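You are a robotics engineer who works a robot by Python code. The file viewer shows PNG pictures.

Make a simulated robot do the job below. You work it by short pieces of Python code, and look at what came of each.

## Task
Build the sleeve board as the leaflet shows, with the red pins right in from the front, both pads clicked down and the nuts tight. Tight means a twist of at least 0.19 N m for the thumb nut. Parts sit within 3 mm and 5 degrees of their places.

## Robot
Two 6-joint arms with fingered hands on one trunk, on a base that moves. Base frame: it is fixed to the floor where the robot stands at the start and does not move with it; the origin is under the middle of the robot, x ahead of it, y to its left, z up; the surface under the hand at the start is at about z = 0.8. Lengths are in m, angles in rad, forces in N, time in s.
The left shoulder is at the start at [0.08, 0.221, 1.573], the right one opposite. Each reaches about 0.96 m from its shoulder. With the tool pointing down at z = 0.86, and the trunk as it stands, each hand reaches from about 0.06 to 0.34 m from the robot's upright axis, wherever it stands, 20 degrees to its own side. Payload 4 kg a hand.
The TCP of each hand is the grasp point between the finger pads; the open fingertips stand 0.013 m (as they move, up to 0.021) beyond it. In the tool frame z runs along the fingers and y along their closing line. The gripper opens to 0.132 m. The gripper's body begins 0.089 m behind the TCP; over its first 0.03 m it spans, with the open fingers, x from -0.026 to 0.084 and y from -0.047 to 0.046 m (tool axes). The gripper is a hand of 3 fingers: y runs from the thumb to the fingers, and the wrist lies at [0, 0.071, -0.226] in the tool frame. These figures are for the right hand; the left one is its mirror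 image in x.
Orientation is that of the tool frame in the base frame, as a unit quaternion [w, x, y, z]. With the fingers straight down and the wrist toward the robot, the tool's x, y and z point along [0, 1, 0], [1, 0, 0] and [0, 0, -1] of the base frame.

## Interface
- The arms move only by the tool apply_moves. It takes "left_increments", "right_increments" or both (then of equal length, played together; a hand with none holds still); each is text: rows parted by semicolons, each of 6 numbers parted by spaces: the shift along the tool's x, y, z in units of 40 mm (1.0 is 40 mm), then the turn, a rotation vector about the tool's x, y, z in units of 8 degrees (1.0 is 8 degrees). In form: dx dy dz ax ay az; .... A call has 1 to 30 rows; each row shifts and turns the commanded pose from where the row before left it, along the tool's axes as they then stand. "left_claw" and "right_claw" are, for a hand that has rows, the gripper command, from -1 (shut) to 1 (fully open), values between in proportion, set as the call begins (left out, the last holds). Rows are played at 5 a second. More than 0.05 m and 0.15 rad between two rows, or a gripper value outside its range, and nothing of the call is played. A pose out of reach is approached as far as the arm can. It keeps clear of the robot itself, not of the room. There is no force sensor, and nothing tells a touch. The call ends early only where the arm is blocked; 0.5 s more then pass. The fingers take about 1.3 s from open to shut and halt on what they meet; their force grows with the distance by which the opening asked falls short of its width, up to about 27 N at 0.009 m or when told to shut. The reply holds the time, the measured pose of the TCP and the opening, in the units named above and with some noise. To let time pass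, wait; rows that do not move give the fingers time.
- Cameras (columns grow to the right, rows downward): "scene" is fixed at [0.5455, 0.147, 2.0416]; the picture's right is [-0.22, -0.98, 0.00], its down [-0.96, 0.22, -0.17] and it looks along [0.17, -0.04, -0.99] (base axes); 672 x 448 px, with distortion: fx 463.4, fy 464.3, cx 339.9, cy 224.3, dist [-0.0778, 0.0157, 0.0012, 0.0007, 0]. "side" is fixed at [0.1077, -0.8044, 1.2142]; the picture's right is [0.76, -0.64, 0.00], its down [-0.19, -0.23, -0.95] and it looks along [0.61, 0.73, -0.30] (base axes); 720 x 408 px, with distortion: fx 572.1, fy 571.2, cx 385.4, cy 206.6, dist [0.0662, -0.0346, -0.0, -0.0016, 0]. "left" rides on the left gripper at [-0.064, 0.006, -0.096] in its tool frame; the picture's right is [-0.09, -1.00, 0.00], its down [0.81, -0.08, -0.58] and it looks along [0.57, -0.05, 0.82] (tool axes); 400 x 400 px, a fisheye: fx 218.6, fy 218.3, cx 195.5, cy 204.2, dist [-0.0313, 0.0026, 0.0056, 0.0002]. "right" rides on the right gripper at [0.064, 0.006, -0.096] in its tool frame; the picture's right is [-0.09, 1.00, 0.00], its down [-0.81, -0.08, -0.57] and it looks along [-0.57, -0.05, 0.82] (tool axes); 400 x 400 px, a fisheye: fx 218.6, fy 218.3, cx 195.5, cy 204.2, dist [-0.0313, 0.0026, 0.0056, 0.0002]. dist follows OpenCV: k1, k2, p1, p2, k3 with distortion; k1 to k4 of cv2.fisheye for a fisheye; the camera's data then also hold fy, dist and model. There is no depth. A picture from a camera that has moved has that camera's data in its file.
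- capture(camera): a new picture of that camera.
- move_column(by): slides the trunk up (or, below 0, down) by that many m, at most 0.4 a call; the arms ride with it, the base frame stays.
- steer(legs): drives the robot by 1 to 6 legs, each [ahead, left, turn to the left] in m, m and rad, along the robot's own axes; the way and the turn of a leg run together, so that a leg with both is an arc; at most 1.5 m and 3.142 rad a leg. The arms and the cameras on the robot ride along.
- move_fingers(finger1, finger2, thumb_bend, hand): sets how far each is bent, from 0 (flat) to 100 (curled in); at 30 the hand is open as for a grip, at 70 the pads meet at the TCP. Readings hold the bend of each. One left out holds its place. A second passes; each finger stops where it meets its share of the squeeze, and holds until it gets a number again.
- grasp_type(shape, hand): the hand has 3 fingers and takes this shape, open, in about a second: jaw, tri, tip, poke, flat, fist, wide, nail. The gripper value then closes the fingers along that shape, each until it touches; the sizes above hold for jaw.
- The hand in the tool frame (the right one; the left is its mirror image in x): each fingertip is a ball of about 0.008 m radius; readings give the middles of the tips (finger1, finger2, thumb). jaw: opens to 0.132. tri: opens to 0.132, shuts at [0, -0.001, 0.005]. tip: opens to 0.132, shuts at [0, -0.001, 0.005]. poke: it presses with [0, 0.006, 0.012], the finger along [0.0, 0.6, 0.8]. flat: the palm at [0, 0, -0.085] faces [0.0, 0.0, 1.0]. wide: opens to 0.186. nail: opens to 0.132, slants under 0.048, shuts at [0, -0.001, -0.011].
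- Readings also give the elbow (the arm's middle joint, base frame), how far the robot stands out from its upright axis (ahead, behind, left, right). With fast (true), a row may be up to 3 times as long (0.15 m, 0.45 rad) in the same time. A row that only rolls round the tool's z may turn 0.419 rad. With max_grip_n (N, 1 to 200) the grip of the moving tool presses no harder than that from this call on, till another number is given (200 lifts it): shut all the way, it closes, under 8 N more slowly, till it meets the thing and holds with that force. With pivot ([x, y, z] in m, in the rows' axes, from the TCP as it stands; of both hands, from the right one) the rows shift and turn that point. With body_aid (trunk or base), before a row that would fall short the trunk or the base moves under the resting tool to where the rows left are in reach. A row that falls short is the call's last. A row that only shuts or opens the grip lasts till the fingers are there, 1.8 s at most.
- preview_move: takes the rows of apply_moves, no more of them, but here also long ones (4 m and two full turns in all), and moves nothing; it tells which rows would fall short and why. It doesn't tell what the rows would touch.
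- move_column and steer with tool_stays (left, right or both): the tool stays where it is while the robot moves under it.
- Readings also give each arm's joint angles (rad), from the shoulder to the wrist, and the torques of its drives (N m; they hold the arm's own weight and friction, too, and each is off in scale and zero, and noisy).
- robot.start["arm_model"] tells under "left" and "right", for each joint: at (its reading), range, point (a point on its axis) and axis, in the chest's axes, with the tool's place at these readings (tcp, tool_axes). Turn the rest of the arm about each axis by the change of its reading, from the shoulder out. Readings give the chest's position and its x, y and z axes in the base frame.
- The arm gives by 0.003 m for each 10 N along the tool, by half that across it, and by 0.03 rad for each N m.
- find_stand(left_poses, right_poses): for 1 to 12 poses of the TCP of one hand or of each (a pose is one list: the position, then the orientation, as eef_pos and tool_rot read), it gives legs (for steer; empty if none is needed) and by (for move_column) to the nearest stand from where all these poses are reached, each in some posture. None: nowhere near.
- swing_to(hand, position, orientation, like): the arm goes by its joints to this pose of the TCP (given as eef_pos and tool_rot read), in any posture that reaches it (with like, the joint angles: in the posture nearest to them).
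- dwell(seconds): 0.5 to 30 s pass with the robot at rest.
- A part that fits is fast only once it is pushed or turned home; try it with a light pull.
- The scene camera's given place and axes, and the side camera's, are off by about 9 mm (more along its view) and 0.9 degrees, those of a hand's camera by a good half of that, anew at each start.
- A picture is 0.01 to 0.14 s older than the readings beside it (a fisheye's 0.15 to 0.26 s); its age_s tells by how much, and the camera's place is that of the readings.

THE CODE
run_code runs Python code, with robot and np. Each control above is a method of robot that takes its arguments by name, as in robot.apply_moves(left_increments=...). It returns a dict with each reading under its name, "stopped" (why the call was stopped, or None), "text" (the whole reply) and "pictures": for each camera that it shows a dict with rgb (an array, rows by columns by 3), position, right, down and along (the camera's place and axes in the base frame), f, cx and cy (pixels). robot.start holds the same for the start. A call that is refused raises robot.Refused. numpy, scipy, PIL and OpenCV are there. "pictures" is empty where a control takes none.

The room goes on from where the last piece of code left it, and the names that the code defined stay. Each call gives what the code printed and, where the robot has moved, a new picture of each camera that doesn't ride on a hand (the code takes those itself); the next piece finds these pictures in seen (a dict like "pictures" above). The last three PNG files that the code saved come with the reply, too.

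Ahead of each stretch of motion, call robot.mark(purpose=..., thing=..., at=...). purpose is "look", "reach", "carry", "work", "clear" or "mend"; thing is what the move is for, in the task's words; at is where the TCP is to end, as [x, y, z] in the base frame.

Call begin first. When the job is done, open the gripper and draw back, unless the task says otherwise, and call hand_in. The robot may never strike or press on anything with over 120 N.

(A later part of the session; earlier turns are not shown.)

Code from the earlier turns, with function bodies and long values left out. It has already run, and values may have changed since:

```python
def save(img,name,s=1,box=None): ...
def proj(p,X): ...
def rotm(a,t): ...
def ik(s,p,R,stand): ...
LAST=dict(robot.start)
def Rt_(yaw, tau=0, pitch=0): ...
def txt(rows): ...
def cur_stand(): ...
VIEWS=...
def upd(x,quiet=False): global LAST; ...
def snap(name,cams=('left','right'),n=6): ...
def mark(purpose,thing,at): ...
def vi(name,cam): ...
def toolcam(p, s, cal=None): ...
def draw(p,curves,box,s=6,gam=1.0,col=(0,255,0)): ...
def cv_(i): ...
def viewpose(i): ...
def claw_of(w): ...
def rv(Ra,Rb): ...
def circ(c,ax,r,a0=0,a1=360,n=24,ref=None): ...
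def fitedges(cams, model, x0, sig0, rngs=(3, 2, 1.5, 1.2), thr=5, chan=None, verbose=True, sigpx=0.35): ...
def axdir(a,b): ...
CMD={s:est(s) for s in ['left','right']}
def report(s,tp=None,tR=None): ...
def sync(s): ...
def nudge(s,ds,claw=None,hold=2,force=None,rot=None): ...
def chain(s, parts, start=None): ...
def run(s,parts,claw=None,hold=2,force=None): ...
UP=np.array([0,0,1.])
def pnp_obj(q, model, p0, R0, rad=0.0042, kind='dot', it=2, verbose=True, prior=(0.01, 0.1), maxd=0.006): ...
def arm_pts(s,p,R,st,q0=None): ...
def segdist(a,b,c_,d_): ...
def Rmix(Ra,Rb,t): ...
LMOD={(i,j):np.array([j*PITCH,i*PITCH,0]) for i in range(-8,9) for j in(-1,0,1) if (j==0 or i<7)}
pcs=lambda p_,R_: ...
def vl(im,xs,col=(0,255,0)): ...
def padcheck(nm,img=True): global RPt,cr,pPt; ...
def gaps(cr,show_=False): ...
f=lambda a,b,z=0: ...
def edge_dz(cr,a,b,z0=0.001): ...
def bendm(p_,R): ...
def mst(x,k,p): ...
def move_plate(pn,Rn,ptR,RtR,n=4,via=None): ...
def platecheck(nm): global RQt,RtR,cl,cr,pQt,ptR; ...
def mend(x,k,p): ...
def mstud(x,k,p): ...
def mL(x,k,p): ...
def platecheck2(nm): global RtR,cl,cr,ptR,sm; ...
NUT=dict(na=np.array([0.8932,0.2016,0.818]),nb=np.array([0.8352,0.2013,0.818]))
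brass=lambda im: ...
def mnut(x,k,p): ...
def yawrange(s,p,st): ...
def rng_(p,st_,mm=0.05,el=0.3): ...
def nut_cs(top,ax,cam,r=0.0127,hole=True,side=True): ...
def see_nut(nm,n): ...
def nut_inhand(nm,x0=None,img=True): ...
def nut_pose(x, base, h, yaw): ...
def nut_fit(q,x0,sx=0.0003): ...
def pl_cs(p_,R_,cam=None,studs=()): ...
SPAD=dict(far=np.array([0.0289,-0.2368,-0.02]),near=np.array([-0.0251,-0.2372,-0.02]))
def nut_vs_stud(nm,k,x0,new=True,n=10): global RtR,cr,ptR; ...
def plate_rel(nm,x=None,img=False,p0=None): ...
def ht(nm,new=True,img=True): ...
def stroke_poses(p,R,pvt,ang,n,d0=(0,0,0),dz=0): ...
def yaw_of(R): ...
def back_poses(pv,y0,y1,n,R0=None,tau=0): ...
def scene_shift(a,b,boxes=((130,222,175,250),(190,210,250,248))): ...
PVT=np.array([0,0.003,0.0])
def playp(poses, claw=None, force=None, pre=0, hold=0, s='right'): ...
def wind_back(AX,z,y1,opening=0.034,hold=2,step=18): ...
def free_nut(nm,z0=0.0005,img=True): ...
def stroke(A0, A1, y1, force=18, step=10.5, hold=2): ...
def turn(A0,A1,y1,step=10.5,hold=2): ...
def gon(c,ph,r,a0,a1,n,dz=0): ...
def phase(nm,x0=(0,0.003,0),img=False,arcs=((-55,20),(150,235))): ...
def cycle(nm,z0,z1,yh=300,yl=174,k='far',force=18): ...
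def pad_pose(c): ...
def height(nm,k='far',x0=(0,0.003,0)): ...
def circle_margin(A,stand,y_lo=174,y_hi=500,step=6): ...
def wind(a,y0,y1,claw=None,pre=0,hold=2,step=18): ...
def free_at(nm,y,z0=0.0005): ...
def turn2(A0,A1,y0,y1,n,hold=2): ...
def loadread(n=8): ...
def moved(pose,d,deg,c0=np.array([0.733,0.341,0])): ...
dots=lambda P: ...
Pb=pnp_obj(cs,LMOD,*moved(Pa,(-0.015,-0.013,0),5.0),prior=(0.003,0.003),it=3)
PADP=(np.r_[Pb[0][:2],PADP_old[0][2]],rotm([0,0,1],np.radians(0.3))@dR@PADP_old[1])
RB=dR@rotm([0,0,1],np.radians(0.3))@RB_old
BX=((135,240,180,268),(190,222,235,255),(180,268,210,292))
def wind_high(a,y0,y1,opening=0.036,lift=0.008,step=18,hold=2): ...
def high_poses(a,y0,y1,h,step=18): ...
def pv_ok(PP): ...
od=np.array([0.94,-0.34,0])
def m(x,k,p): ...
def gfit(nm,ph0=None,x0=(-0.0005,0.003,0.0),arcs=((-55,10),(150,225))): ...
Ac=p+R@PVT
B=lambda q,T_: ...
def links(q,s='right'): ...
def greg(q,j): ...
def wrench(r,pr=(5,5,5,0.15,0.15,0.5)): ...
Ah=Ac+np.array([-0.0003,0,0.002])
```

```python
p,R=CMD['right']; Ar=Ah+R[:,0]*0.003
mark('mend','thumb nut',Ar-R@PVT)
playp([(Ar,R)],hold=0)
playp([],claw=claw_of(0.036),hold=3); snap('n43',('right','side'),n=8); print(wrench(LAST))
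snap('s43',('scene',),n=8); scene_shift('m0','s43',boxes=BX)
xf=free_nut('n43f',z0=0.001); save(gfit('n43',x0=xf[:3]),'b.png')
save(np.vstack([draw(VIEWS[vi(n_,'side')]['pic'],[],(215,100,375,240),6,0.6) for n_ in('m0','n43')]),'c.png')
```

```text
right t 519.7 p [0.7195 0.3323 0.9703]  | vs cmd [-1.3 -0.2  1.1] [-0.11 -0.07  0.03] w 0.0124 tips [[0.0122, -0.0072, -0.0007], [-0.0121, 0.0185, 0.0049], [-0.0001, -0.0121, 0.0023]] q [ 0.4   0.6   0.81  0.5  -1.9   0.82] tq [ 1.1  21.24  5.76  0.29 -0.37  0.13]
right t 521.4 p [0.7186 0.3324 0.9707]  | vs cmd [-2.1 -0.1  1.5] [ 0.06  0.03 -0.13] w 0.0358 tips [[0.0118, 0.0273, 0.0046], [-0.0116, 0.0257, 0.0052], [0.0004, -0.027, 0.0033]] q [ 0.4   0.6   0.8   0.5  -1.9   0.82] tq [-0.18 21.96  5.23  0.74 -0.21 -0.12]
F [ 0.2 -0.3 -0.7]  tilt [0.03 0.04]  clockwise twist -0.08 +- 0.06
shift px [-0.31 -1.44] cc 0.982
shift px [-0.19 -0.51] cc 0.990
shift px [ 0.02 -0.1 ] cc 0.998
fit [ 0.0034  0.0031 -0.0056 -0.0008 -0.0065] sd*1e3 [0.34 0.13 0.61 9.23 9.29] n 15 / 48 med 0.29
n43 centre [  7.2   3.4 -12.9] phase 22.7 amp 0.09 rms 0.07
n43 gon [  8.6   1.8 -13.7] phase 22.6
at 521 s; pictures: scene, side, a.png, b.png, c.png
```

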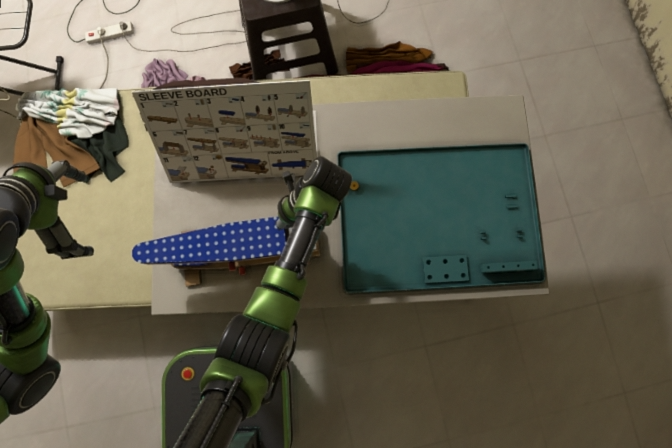

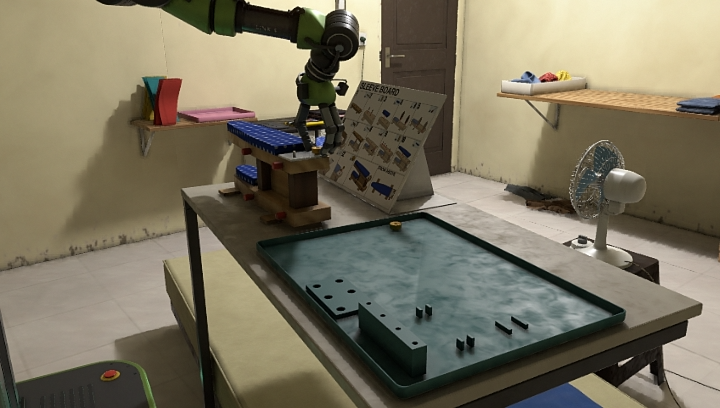

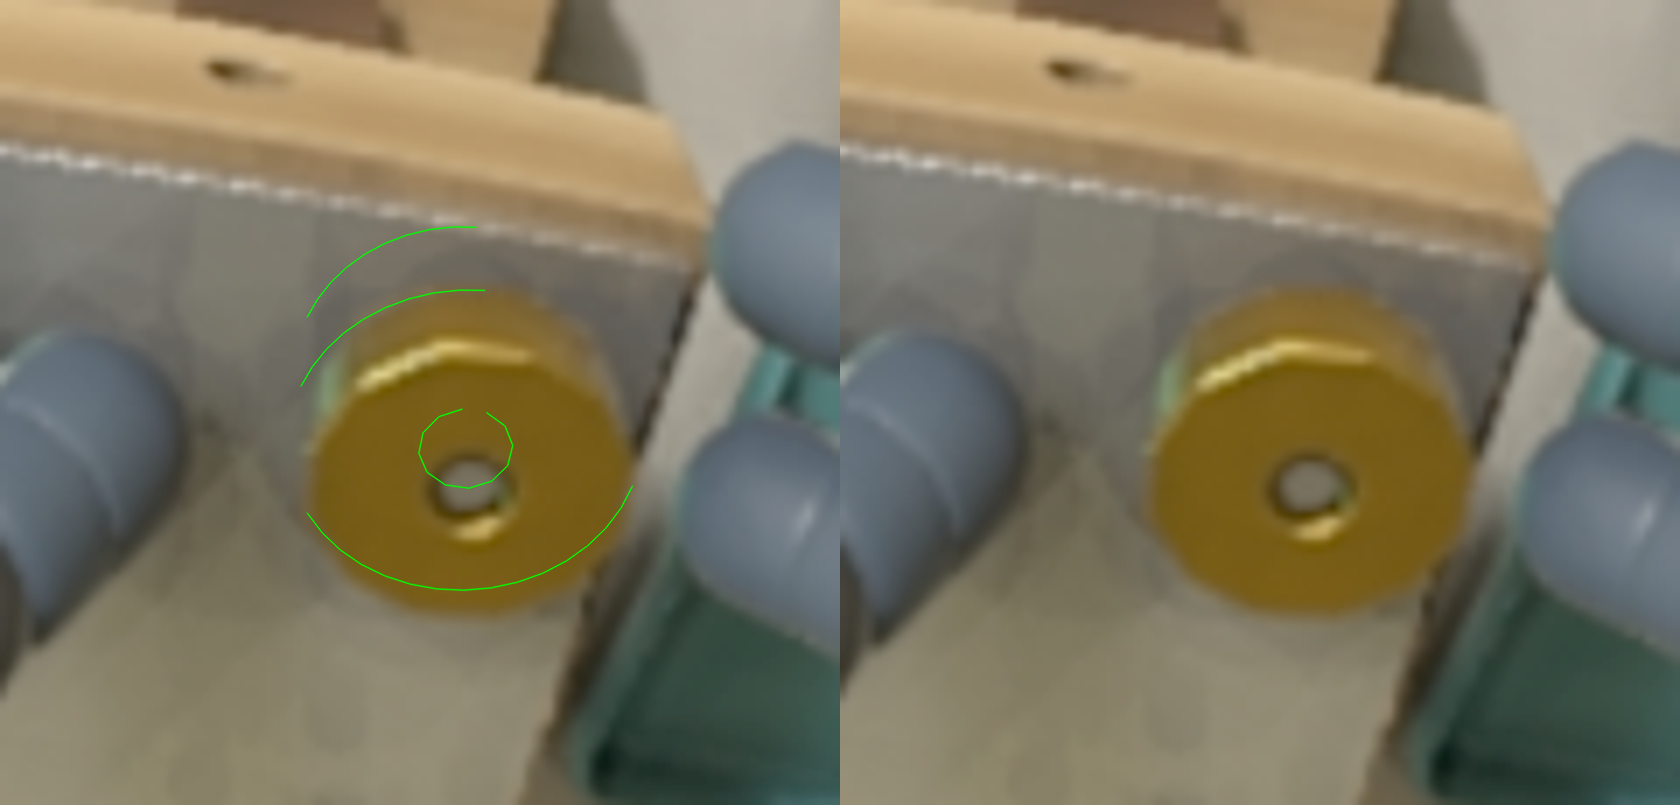

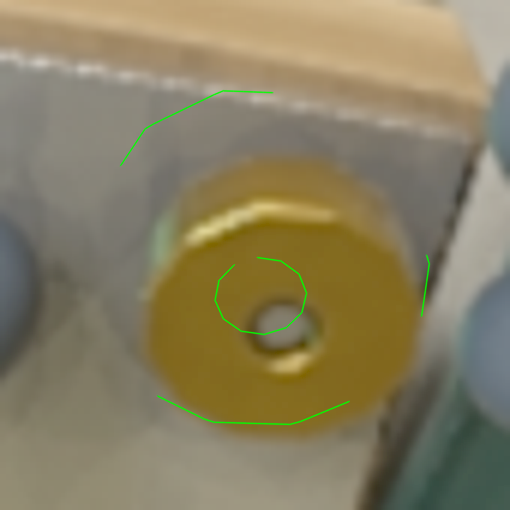

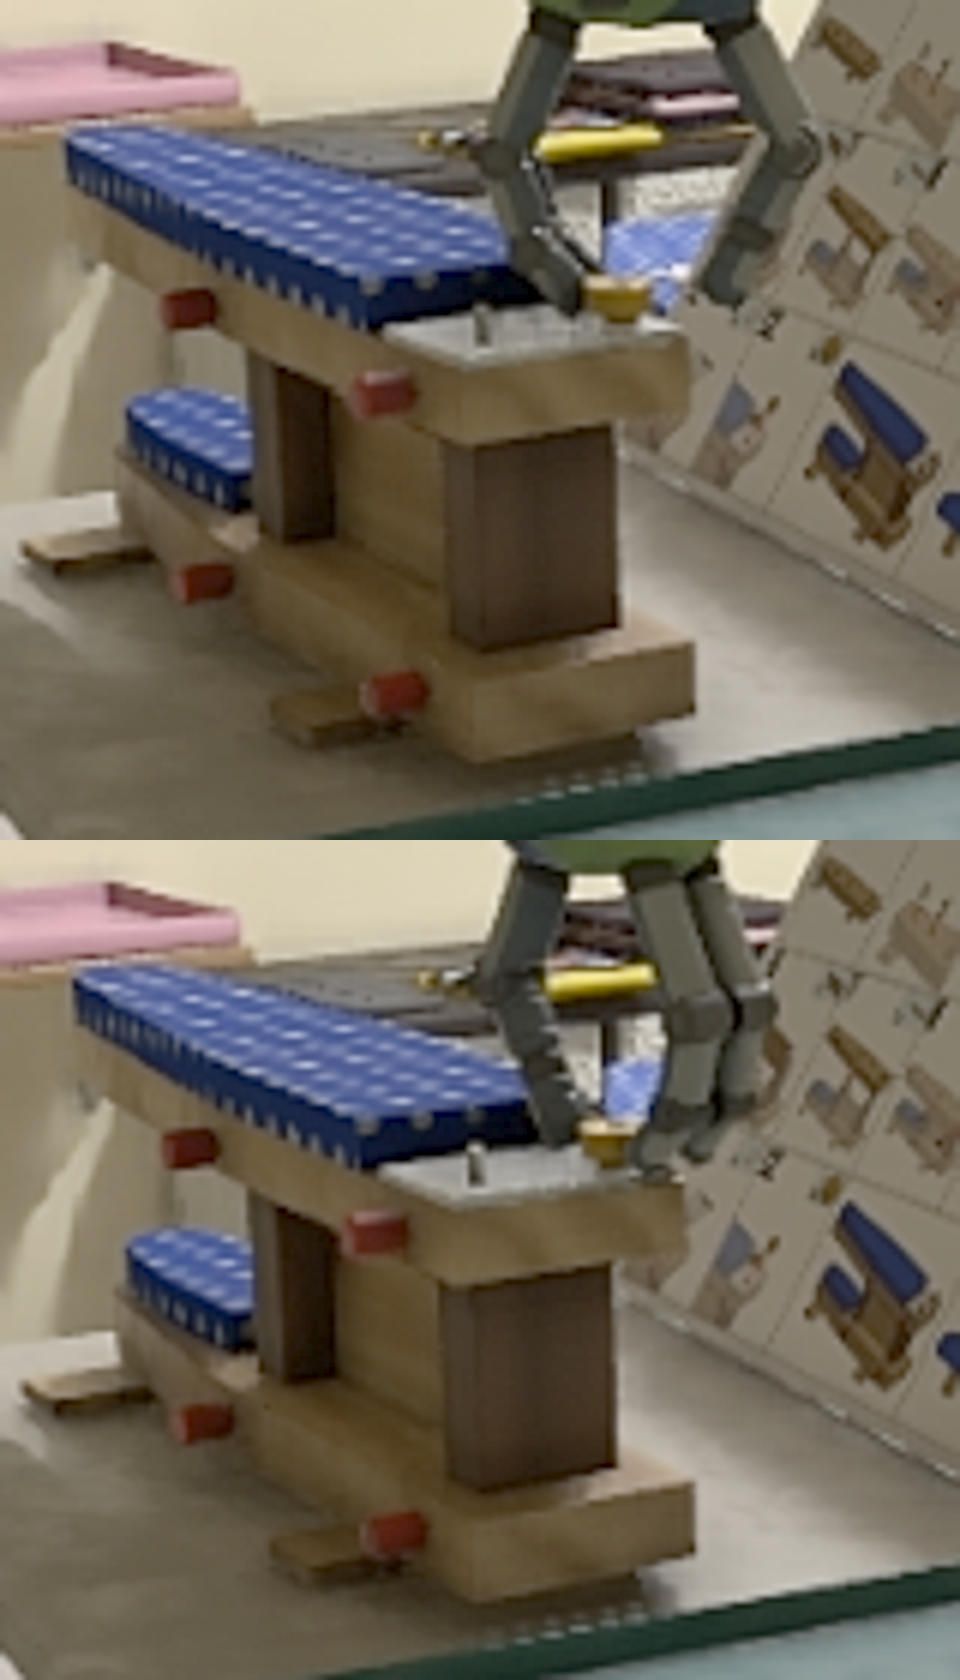

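```python
im=gfit('n43',ph0=24,x0=(-0.0037,0.0035,0.0)); save(im,'b.png')
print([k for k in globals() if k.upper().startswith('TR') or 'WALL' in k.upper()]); print(NUT)
c=cv_(vi('m0','right')); c2=cv_(vi('n43','right')); cs=cv_(vi('s43','scene'))
nb=NUT['nb']
G=[circ(nb,UP,0.0122)]+[circ(np.r_[nb[:2],0.8045],UP,r_,n=48) for r_ in(0.03,0.04)]
uv=proj(c,nb[None])[0].astype(int); uv2=proj(c2,nb[None])[0].astype(int); uv3=proj(cs,nb[None])[0].astype(int); print(uv,uv2,uv3)
bx=lambda u,h:(u[0]-h,u[1]-h,u[0]+h,u[1]+h)
save(np.hstack([draw(c,G,bx(uv,70),6,0.7),draw(cs,G,bx(uv3,35),12,0.7)]),'a.png')
```

```text
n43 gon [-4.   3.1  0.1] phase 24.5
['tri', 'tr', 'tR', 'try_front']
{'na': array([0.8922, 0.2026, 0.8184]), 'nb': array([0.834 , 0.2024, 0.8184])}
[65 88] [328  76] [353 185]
at 521 s; pictures: b.png, a.png
```

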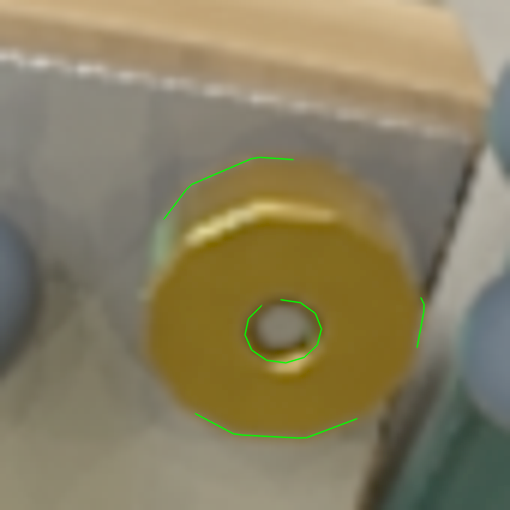

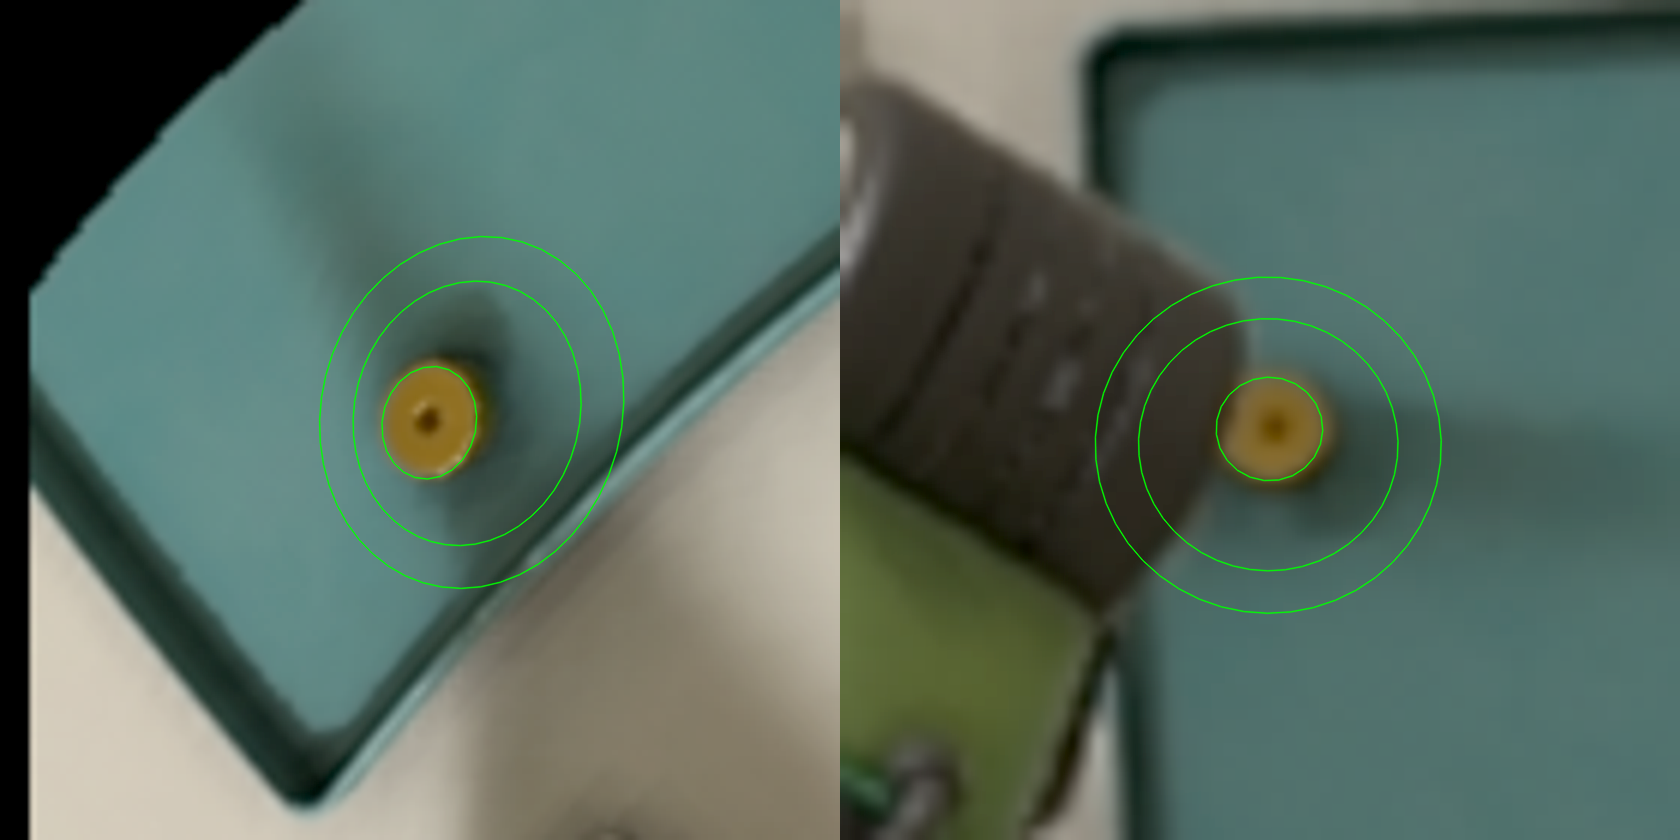

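```python
st=cur_stand(); print(st, CMD['left'][0], CMD['right'][0])
for u in (st[0],0.082):
  for H in (1.25,1.28,1.31,1.34,1.37):
    out=[]
    for y in (180,195):
        so=ik('right',nb+UP*0.0003,Rt_(y),[u,st[1],st[2],H])
        so=[s_ for s_ in so if s_[4]<0 and abs(s_[3])<1.6] if so else []
        out.append(np.round(so[0],2) if so else None)
    print(round(u,3),H,out)
Pn=pnp_obj(cs,LMOD,*Pb,prior=(0.003,0.003),it=3); SN=Pn[0]+Pn[1]@SPAD['near']; SF=Pn[0]+Pn[1]@SPAD['far']; print(SN,SF,rv(Pn[1],Pb[1]))
for u in (0.090,0.085,0.080,0.075,0.07):
    for dz,o_ in((0,0),(0.02,0.008)):
        o=circle_margin(np.r_[SN[:2],0.969+dz]+od*o_,[u,st[1],st[2],1.581],168,520); Q=np.array([q for y,q in o if q is not None]); bad=[y for y,q in o if q is None]
        print(u,dz,'unreach',bad[:1],'elbow min %.2f'%Q[:,2].min(),'j6 min %.3f'%Q[:,4].min(),'j7 %.2f..%.2f'%(Q[:,5].max(),Q[:,5].min()))
```

```text
[np.float64(0.13977663856061678), np.float64(0.7149334034109013), np.float64(-0.002467074800567043), np.float64(1.5796)] [0.6763 0.6654 1.3387] [0.7208 0.3325 0.9692]
0.14 1.25 [array([ 0.49,  0.74,  1.07,  0.33, -1.19,  2.63]), array([ 0.51,  0.78,  1.  ,  0.49, -1.27,  2.35])]
0.14 1.28 [array([ 0.49,  0.73,  1.  ,  0.34, -1.12,  2.6 ]), array([ 0.51,  0.77,  0.92,  0.5 , -1.2 ,  2.3 ])]
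0.14 1.31 [array([ 0.49,  0.73,  0.91,  0.36, -1.04,  2.57]), array([ 0.51,  0.78,  0.83,  0.52, -1.12,  2.26])]
0.14 1.34 [array([ 0.49,  0.74,  0.81,  0.38, -0.95,  2.53]), array([ 0.51,  0.79,  0.7 ,  0.55, -1.03,  2.2 ])]
0.14 1.37 [array([ 0.49,  0.77,  0.66,  0.41, -0.84,  2.47]), array([ 0.51,  0.84,  0.52,  0.6 , -0.92,  2.11])]
0.082 1.25 [array([ 0.44,  0.97,  0.63,  0.34, -0.98,  2.6 ]), array([ 0.47,  1.05,  0.47,  0.52, -1.03,  2.25])]
0.082 1.28 [array([ 0.44,  1.  ,  0.48,  0.37, -0.87,  2.54]), None]
0.082 1.31 [None, None]
0.082 1.34 [None, None]
0.082 1.37 [None, None]
pnp n 45 med px 0.02 sd [0.12 0.21 0.77 2.38 2.77 0.54]
[0.6638 0.3242 0.9511] [0.7177 0.3285 0.951 ] [ 0.1027 -0.0032 -0.8626]
0.09 0 unreach [] elbow min 0.55 j6 min -1.981 j7 2.97..-3.01
0.09 0.02 unreach [] elbow min 0.61 j6 min -2.042 j7 2.98..-3.01
0.085 0 unreach [] elbow min 0.48 j6 min -1.947 j7 2.97..-3.00
0.085 0.02 unreach [] elbow min 0.55 j6 min -2.013 j7 2.98..-3.01
0.08 0 unreach [] elbow min 0.37 j6 min -1.906 j7 2.98..-3.00
0.08 0.02 unreach [] elbow min 0.47 j6 min -1.977 j7 2.98..-3.00
0.075 0 unreach [np.int64(330)] elbow min 0.31 j6 min -1.866 j7 2.98..-2.99
0.075 0.02 unreach [] elbow min 0.36 j6 min -1.935 j7 2.99..-3.00
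0.07 0 unreach [np.int64(318)] elbow min 0.33 j6 min -1.825 j7 2.99..-2.99
0.07 0.02 unreach [np.int64(330)] elbow min 0.28 j6 min -1.894 j7 2.99..-3.00
at 521 s; pictures: none, as the robot has not moved
```

```python
DH=0.23; stL=[st[0],st[1],st[2],st[3]-DH]; GN2=np.array([0,0.002,0.0005]); Rp=Rt_(182); pg=nb-Rp@GN2
q0=[0.49,0.75,0.76,0.39,-0.9,2.5]
qq,A=arm_pts('right',pg,Rp,stL,np.array(q0)); print(qq.round(2))
top=[(np.r_[SN[:2]+np.array([-0.016,-0.02]),0.968],np.r_[SF[:2]+np.array([0.016,-0.02]),0.968]),(np.array([0.648,0.305,0.97]),np.array([0.625,0.75,0.97])),(np.array([0.735,0.31,0.97]),np.array([0.66,0.75,0.97]))]
for a_ in A: print(np.round(a_[0],3),np.round(a_[1],3),a_[2],'clear %.3f'%(min(segdist(a_[0],a_[1],t[0],t[1]) for t in top)-a_[2]))
p,R=CMD['right']; hov=pg+UP*(0.028+DH)
parts=[([(p+UP*0.022,R),(np.array([0.76,0.29,1.03]),Rt_(255)),(hov,Rp)],dict(n=18))]
rows,PP=chain('right',parts); print(len(rows),np.abs(rows[:,3:]).max(),np.linalg.norm(rows[:,3:],axis=1).max()*8,robot.preview_move(right_increments=txt(rows))['text'][:200])
for pp,RR in PP[:7]: print(pp.round(4),round(yaw_of(RR)))
```

```text
[ 0.49  0.76  0.74  0.42 -0.92  2.46]
[0.213 0.494 1.35 ] [0.467 0.359 1.106] 0.065 clear 0.159
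[0.467 0.359 1.106] [0.765 0.2   1.045] 0.055 clear 0.053
[0.765 0.2   1.045] [0.836 0.202 0.929] 0.05 clear 0.077
[0.836 0.202 0.929] [0.836 0.202 0.819] 0.04 clear 0.112
[0.836 0.202 0.929] [0.832 0.132 0.919] 0.018 clear 0.134
18 0.8691298508523447 6.953038806818758 every row is in reach
right fingertips at the last pose, as now bent (base frame): [[0.829, 0.046, 1.073], [0.833, 0.07, 1.073], [0.884, 0.051, 1.074]]
[0.7208 0.3325 0.9843] 292
[0.7218 0.3314 0.9995] 288
[0.7269 0.3259 1.0095] 281
[0.7351 0.3171 1.0165] 274
[0.7448 0.3067 1.0217] 267
[0.7543 0.2963 1.0263] 260
[0.7622 0.2876 1.0317] 253
at 521 s; pictures: scene, side
```

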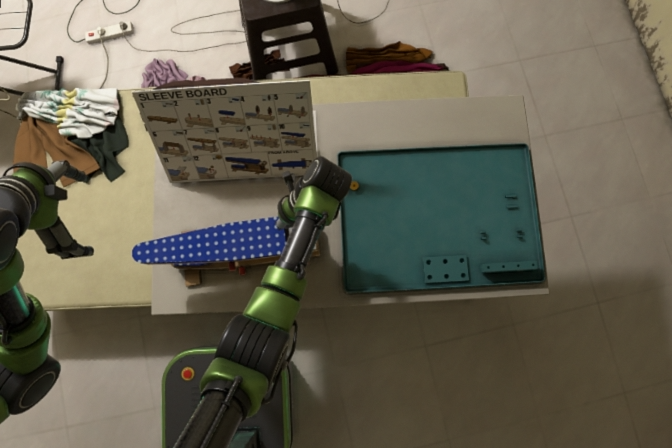

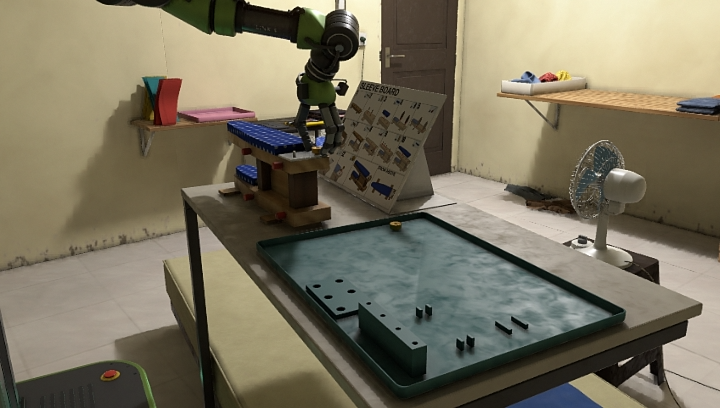

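```python
mark('reach','thumb nut',pg)
run('right',parts,hold=0)
x=upd(robot.move_column(by=-DH)); print(x['stopped']); sync('left'); sync('right'); print(cur_stand()); report('right')
dt=see_nut('k1','nb')
```

```text
right t 525.5 p [0.8358 0.2027 1.0778] err mm [-0.2  0.3  0.9] deg [0.14 0.12 0.22] | vs cmd [-0.2  0.3  0.9] [0.14 0.12 0.22] w 0.0354 tips [[0.0121, 0.0259, 0.0053], [-0.0116, 0.0257, 0.0052], [0.0004, -0.027, 0.0033]] q [ 0.49  0.72  0.91  0.39 -1.04  2.51] tq [ 0.22 24.56  6.36  0.7   0.56 -0.06]
None
sync left [   0.    0. -230.] [ 0.  0. -0.]
sync right [  -0.6    0.7 -228.9] [-0.01 -0.05  0.12]
[np.float64(0.1396895740479135), np.float64(0.7136995396539866), np.float64(-0.002467074800567043), np.float64(1.3514)]
right t 528.7 p [0.8365 0.2032 0.8484]  | vs cmd [1.  0.1 0.4] [0.24 0.16 0.12] w 0.0354 tips [[0.0121, 0.0259, 0.0053], [-0.0116, 0.0257, 0.0052], [0.0004, -0.027, 0.0033]] q [ 0.49  0.73  0.9   0.39 -1.04  2.51] tq [-0.58 25.16  6.48  0.74  0.6  -0.1 ]
fit [0.835  0.2012 0.8183 0.0122] sd*1e3 [0.06 0.15 0.3  0.06] n 41 / 46 med 0.18
nut in tool [ 2.2  1.5 30.3]
at 529 s; pictures: scene, side, a.png
```

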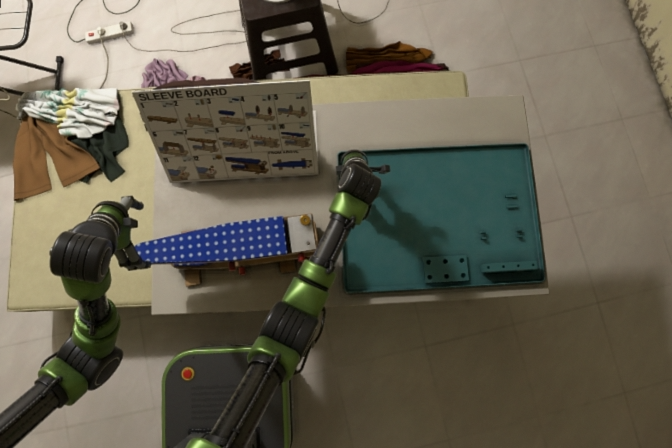

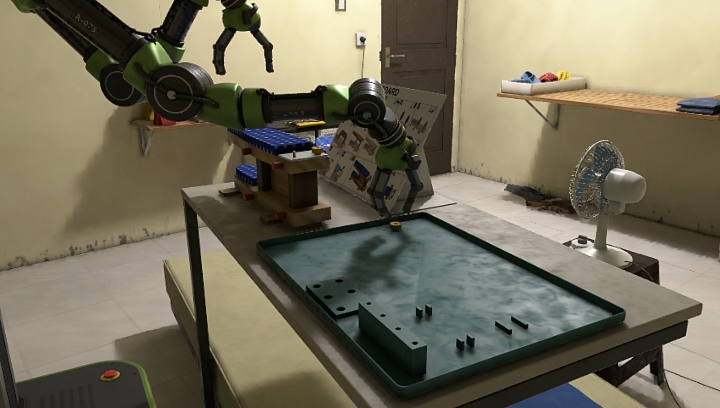

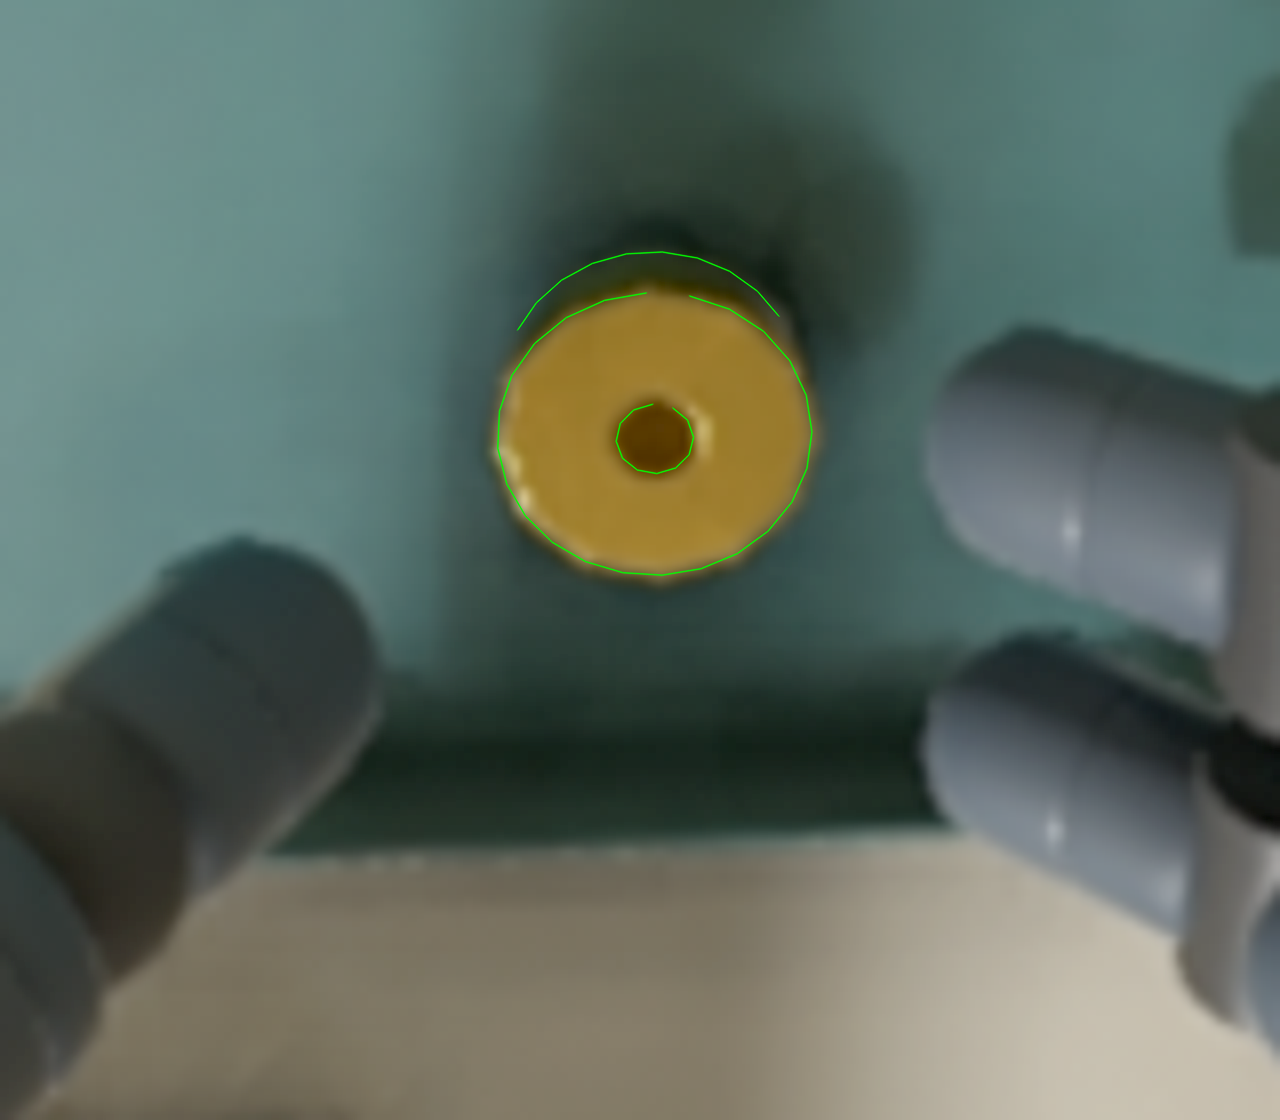

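```python
p,R=CMD['right']; d=R@(dt-np.array([-0.0003,0.0025,0.0008])); dl=d*np.array([1,1,0]); dz=d[2]
nudge('right',[dl*0.7+UP*dz*0.35,dl*0.3+UP*dz*0.35,UP*dz*0.2,UP*dz*0.1],claw=claw_of(0.029),hold=2)
xf=free_nut('k2'); print(wrench(LAST))
```

```text
right t 530.2 p [0.837  0.2001 0.8193]  | vs cmd [ 0.5 -0.5  0.8] [0.2  0.22 0.1 ] w 0.0285 tips [[0.0126, 0.0234, 0.0049], [-0.0114, 0.0223, 0.0051], [0.0001, -0.024, 0.0042]] q [ 0.5   0.75  0.77  0.42 -0.94  2.46] tq [-0.11 23.3   6.03  0.59  0.31 -0.06]
fit [-0.0001  0.0031 -0.0001 -0.0081  0.0056] sd*1e3 [0.26 0.07 0.41 7.97 8.21] n 46 / 48 med 0.25
F [-0.5 -0.1 -2.2]  tilt [ 0.05 -0.08]  clockwise twist -0.02 +- 0.07
at 530 s; pictures: scene, side, a.png
```

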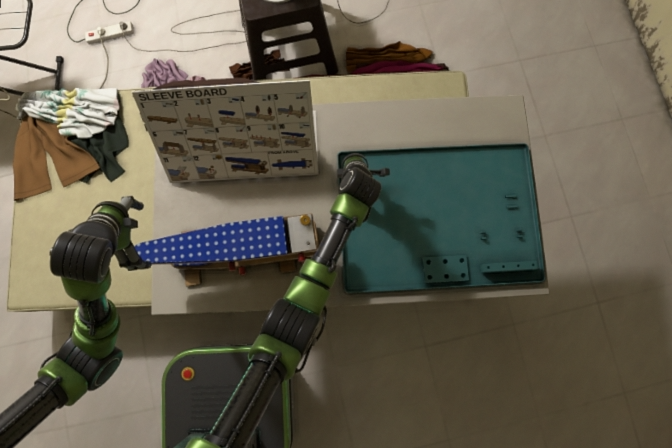

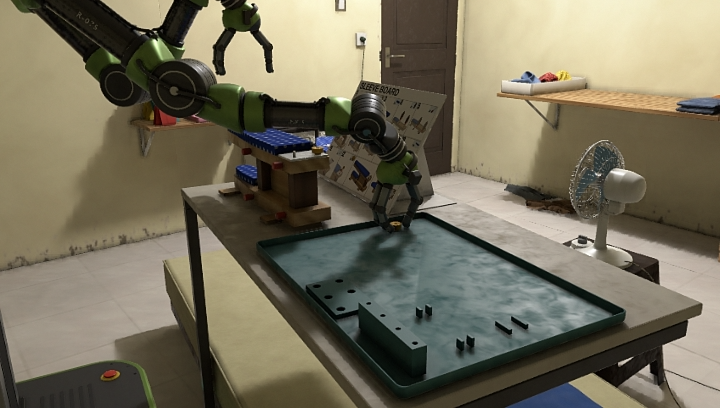

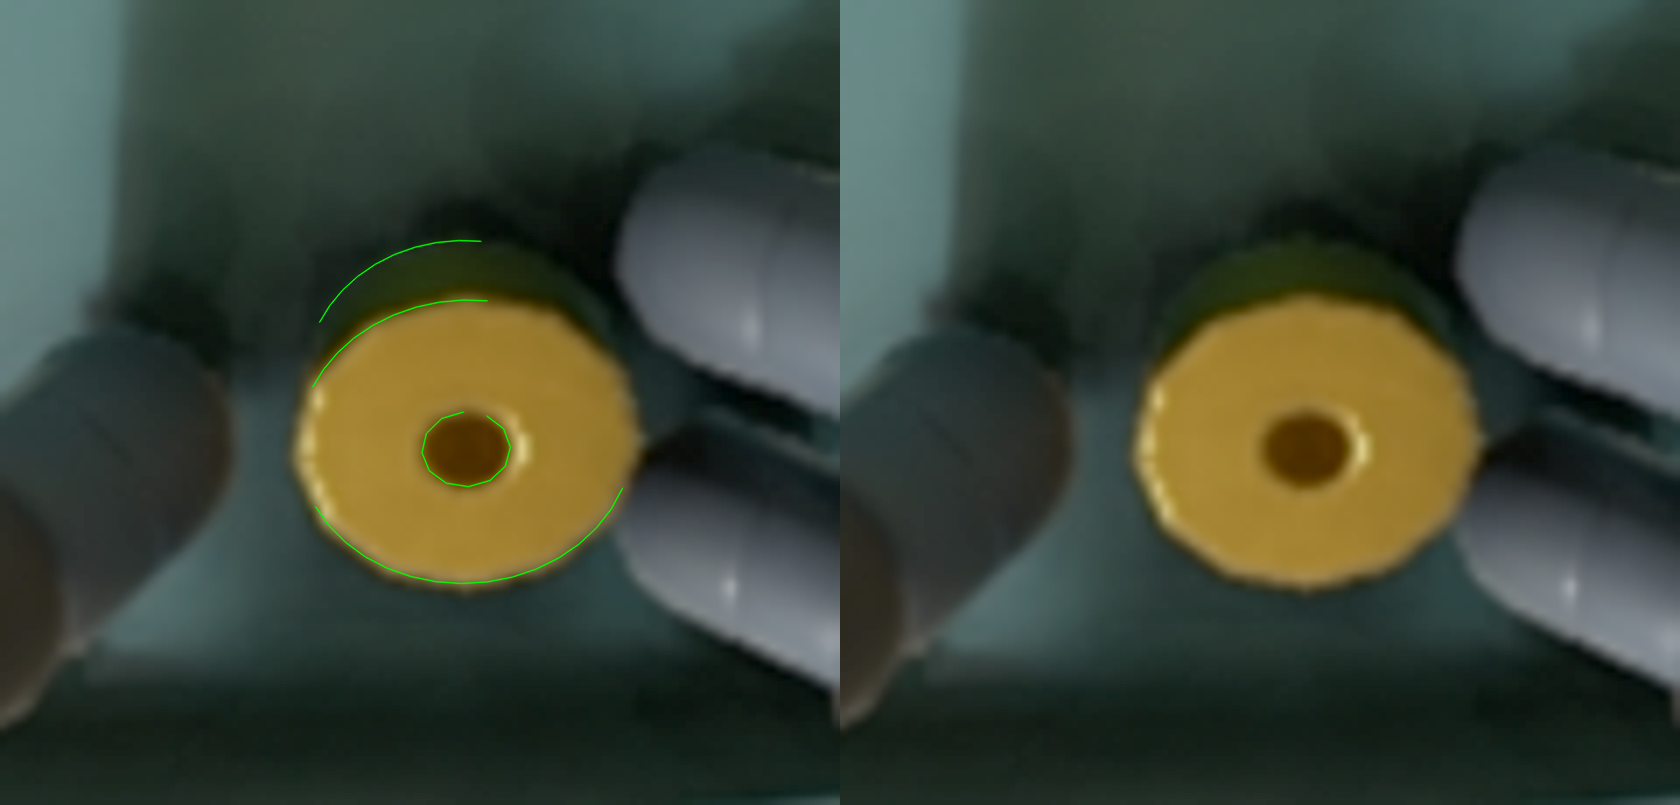

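```python
playp([],claw=claw_of(0.006),force=14,hold=3)
mark('carry','thumb nut',np.r_[SN[:2],0.99])
nudge('right',[UP*0.005,UP*0.009,UP*0.011],hold=1)
xn2=nut_inhand('k3',x0=[0,0.003,0.0,0,-0.04]); print(xn2.round(4))
```

```text
right t 531.2 p [0.8361 0.2012 0.8189]  | vs cmd [-0.3  0.6  0.4] [0.1  0.26 0.14] w 0.02 tips [[0.0124, 0.0172, 0.0046], [-0.0127, 0.0163, 0.0052], [0.0006, -0.0164, 0.0021]] q [ 0.49  0.75  0.76  0.42 -0.94  2.46] tq [-0.78 24.68  5.9   0.63  0.54 -0.08]
right t 532.3 p [0.8364 0.2001 0.8427]  | vs cmd [-0.1 -0.5 -0.8] [0.19 0.2  0.16] w 0.0201 tips [[0.0124, 0.0172, 0.0046], [-0.0127, 0.0163, 0.0052], [0.0006, -0.0164, 0.0021]] q [ 0.49  0.74  0.87  0.4  -1.01  2.5 ] tq [-0.39 24.92  6.87  0.56  0.42 -0.01]
fit [-0.0005  0.0031  0.0002 -0.0238 -0.0863] sd*1e3 [ 0.19  0.05  0.33  9.79 12.88] n 50 / 52 med 0.20
[-0.0005  0.0031  0.0002 -0.0238 -0.0863]
at 532 s; pictures: scene, side, a.png
```

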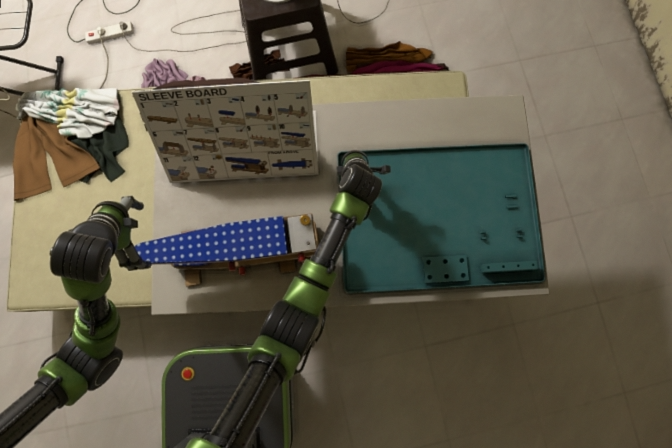

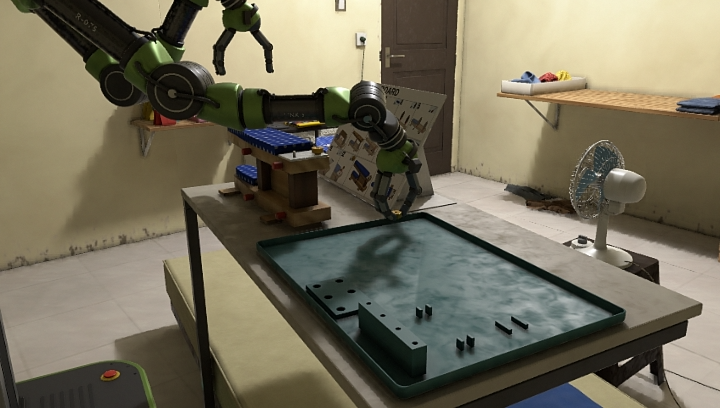

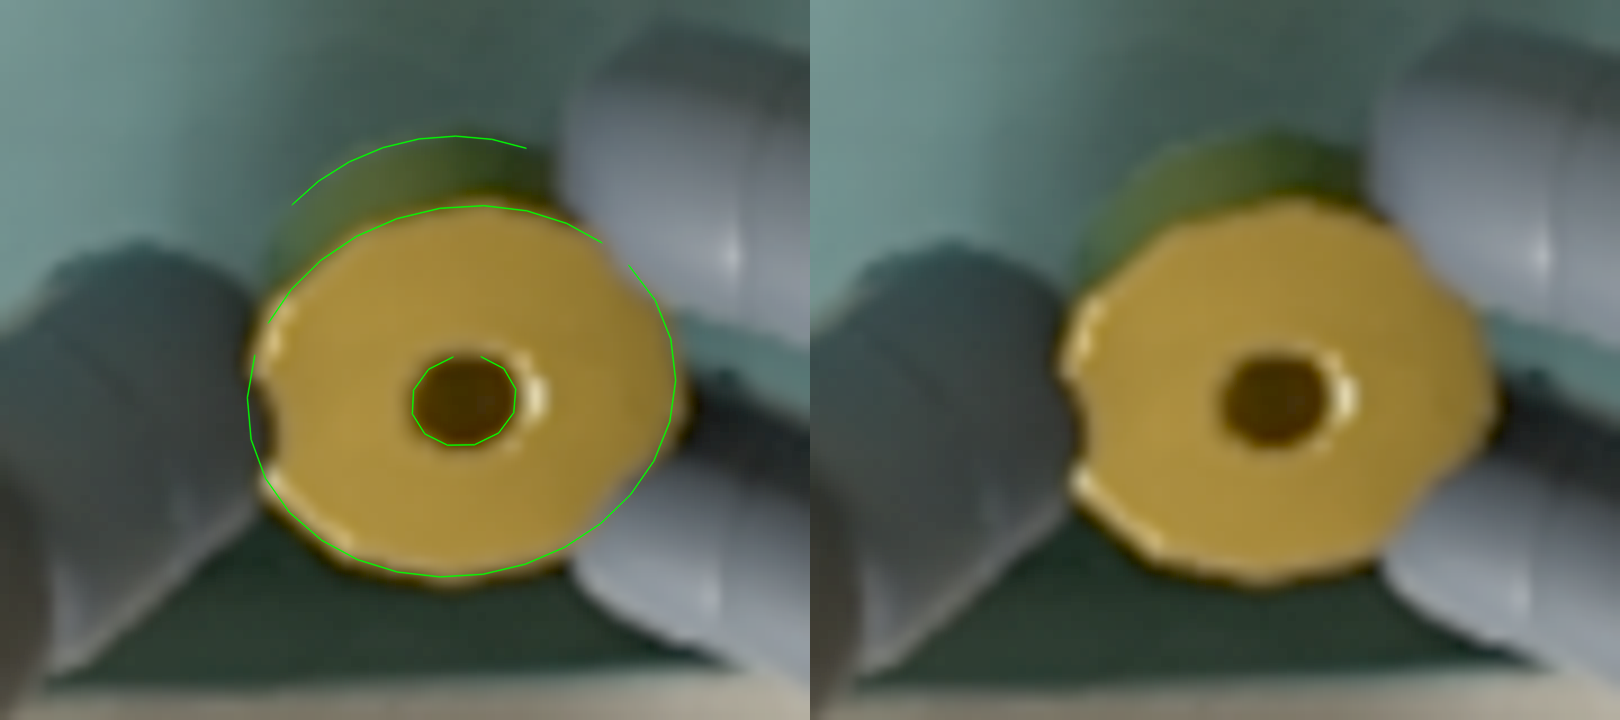

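```python
xn2=np.array([-0.0005,0.0031,0.0002,-0.015,-0.065])
PADP=(np.r_[Pn[0][:2],PADP[0][2]],rotm([0,0,1],np.radians(-0.86))@PADP[1]); RB=rotm([0,0,1],np.radians(-0.86))@RB
SNc=np.r_[SN[:2]+np.array([0.0005,0]),0.9508]
ph_,Rh=nut_pose(xn2,SNc,0.026,300); mark('carry','thumb nut',ph_)
x=upd(robot.move_column(by=DH-0.001)); print(x['stopped'])
x=upd(robot.steer(legs=[[-0.057,0,0]])); print(x['stopped']); sync('left'); sync('right'); print(cur_stand())
p,R=CMD['right']; print(p)
parts=[([(ph_+UP*0.025+np.array([0.01,-0.012,0]),Rmix(R,Rh,0.93)),(ph_,Rh)],dict())]
rows,PP=chain('right',parts); print(len(rows),robot.preview_move(right_increments=txt(rows))['text'][:200])
for pp,RR in PP[-8:]: print(pp.round(4),round(yaw_of(RR)))
```

```text
None
None
sync left [-58.4   0.5 228.4] [0.   0.04 0.03]
sync right [-58.1   0.3 228. ] [0.14 0.16 0.14]
[np.float64(0.0839335329528751), np.float64(0.7143271393738646), np.float64(0.0015329251994329607), np.float64(1.5772)]
[0.7784 0.2009 1.0715]
17 every row is in reach
right fingertips at the last pose, as now bent (base frame): [[0.727, 0.196, 0.988], [0.704, 0.189, 0.988], [0.704, 0.223, 0.987]]
[0.7153 0.2671 1.0498] 253
[0.7074 0.2761 1.0445] 260
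[0.6993 0.2853 1.0386] 268
[0.691  0.2947 1.032 ] 275
[0.6827 0.3043 1.0248] 283
[0.6742 0.314  1.0168] 291
[0.667  0.3225 1.0017] 297
[0.6632 0.3272 0.9908] 300
at 537 s; pictures: scene, side
```

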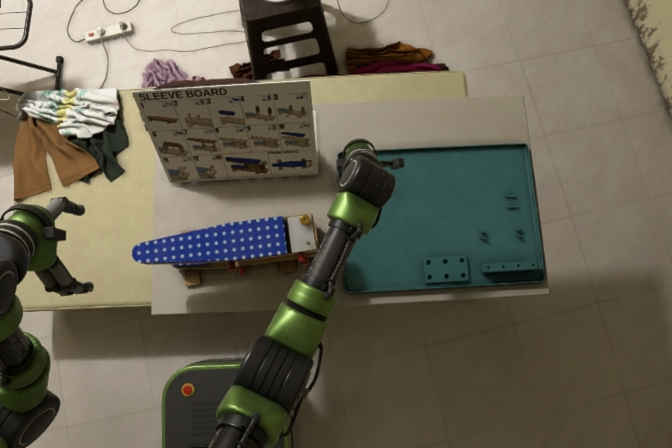

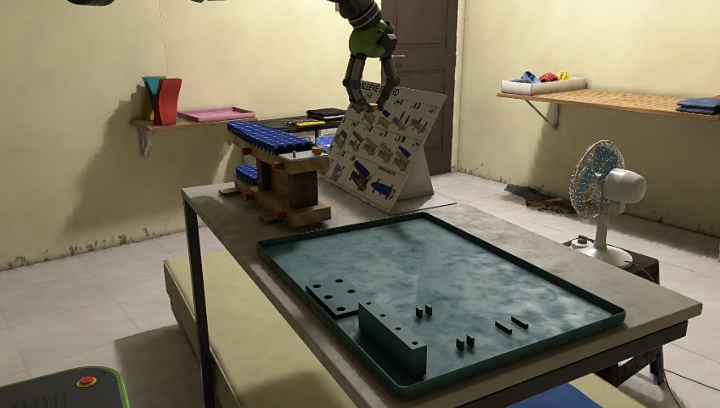

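```python
run('right',parts,hold=2)
def nvs(nm,k,x0,new=True):
    if new: snap(nm,('right',),n=10)
    i=vi(nm,'right'); c=cv_(i); pt,Rtl=viewpose(i); q=toolcam(VIEWS[i]['pic'],'right'); n,a,b=pad_pose(c); S_={kk:a+b@SPAD[kk] for kk in SPAD}
    def m(x,kk,p):
        ax=-axdir(x[3],x[4]); d=p['position']-x[:3]; r=0.0121
        return [circ(x[:3],ax,r,-10,60,10,ref=d),circ(x[:3],ax,r,130,200,12,ref=d),circ(x[:3],ax,0.0032,0,330,12,ref=d),circ(x[:3]-ax*0.0099,ax,r,-10,60,10,ref=d)]
    x=fitedges([q],m,x0,[0.0004,0.001,0.001,0.02,0.03],thr=2,rngs=(2.5,2,1.5,1.2),chan=brass)
    ax=Rtl@axdir(x[3],x[4]); low=pt+Rtl@x[:3]+ax*0.014; low0=pt+Rtl@x[:3]-UP*0.014
    print('n',n,'underside - stud foot',((low-S_[k])*1000).round(2),'upright',((low0-S_[k])*1000).round(2),'axis',ax.round(3),'pad tilt',rv(b,PADP[1]).round(2),'stud',S_[k].round(4))
    cs=[pt+c_@Rtl.T for c_ in m(x,0,q)]+[circ(S_[kk]+UP*z,UP,0.003) for kk in S_ for z in(0.004,0.017)]+pcs(0.5*(S_['far']+S_['near'])+UP*0.004,RB)[:4]
    save(np.hstack([draw(c,cs,(130,40,270,235),6,0.7),draw(c,[],(130,40,270,235),6,0.7)]),'a.png')
    return x,low-S_[k]
x,off=nvs('k4','near',xn2)
```

```text
right t 541.3 p [0.662  0.3278 0.9916] err mm [-1.2  0.6  0.8] deg [ 0.22  0.36 -0.15] | vs cmd [-1.2  0.6  0.8] [ 0.22  0.36 -0.15] w 0.0182 tips [[0.012, 0.016, 0.0037], [-0.0124, 0.0167, 0.0049], [-0.0006, -0.0154, 0.0032]] q [ 0.39  0.56  0.95  0.42 -2.    0.74] tq [-0.57 21.31  6.05  0.59 -0.22 -0.09]
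fit [-0.0005  0.0028  0.001  -0.033  -0.0132] sd*1e3 [ 0.21  0.07  0.36 10.09 14.28] n 44 / 44 med 0.26
n 11 underside - stud foot [ 1.67  0.17 26.94] upright [ 1.63  0.86 26.92] axis [ 0.003 -0.05  -0.999] pad tilt [-0.43  0.36  0.86] stud [0.661  0.3245 0.9504]
at 541 s; pictures: scene, side, a.png
```

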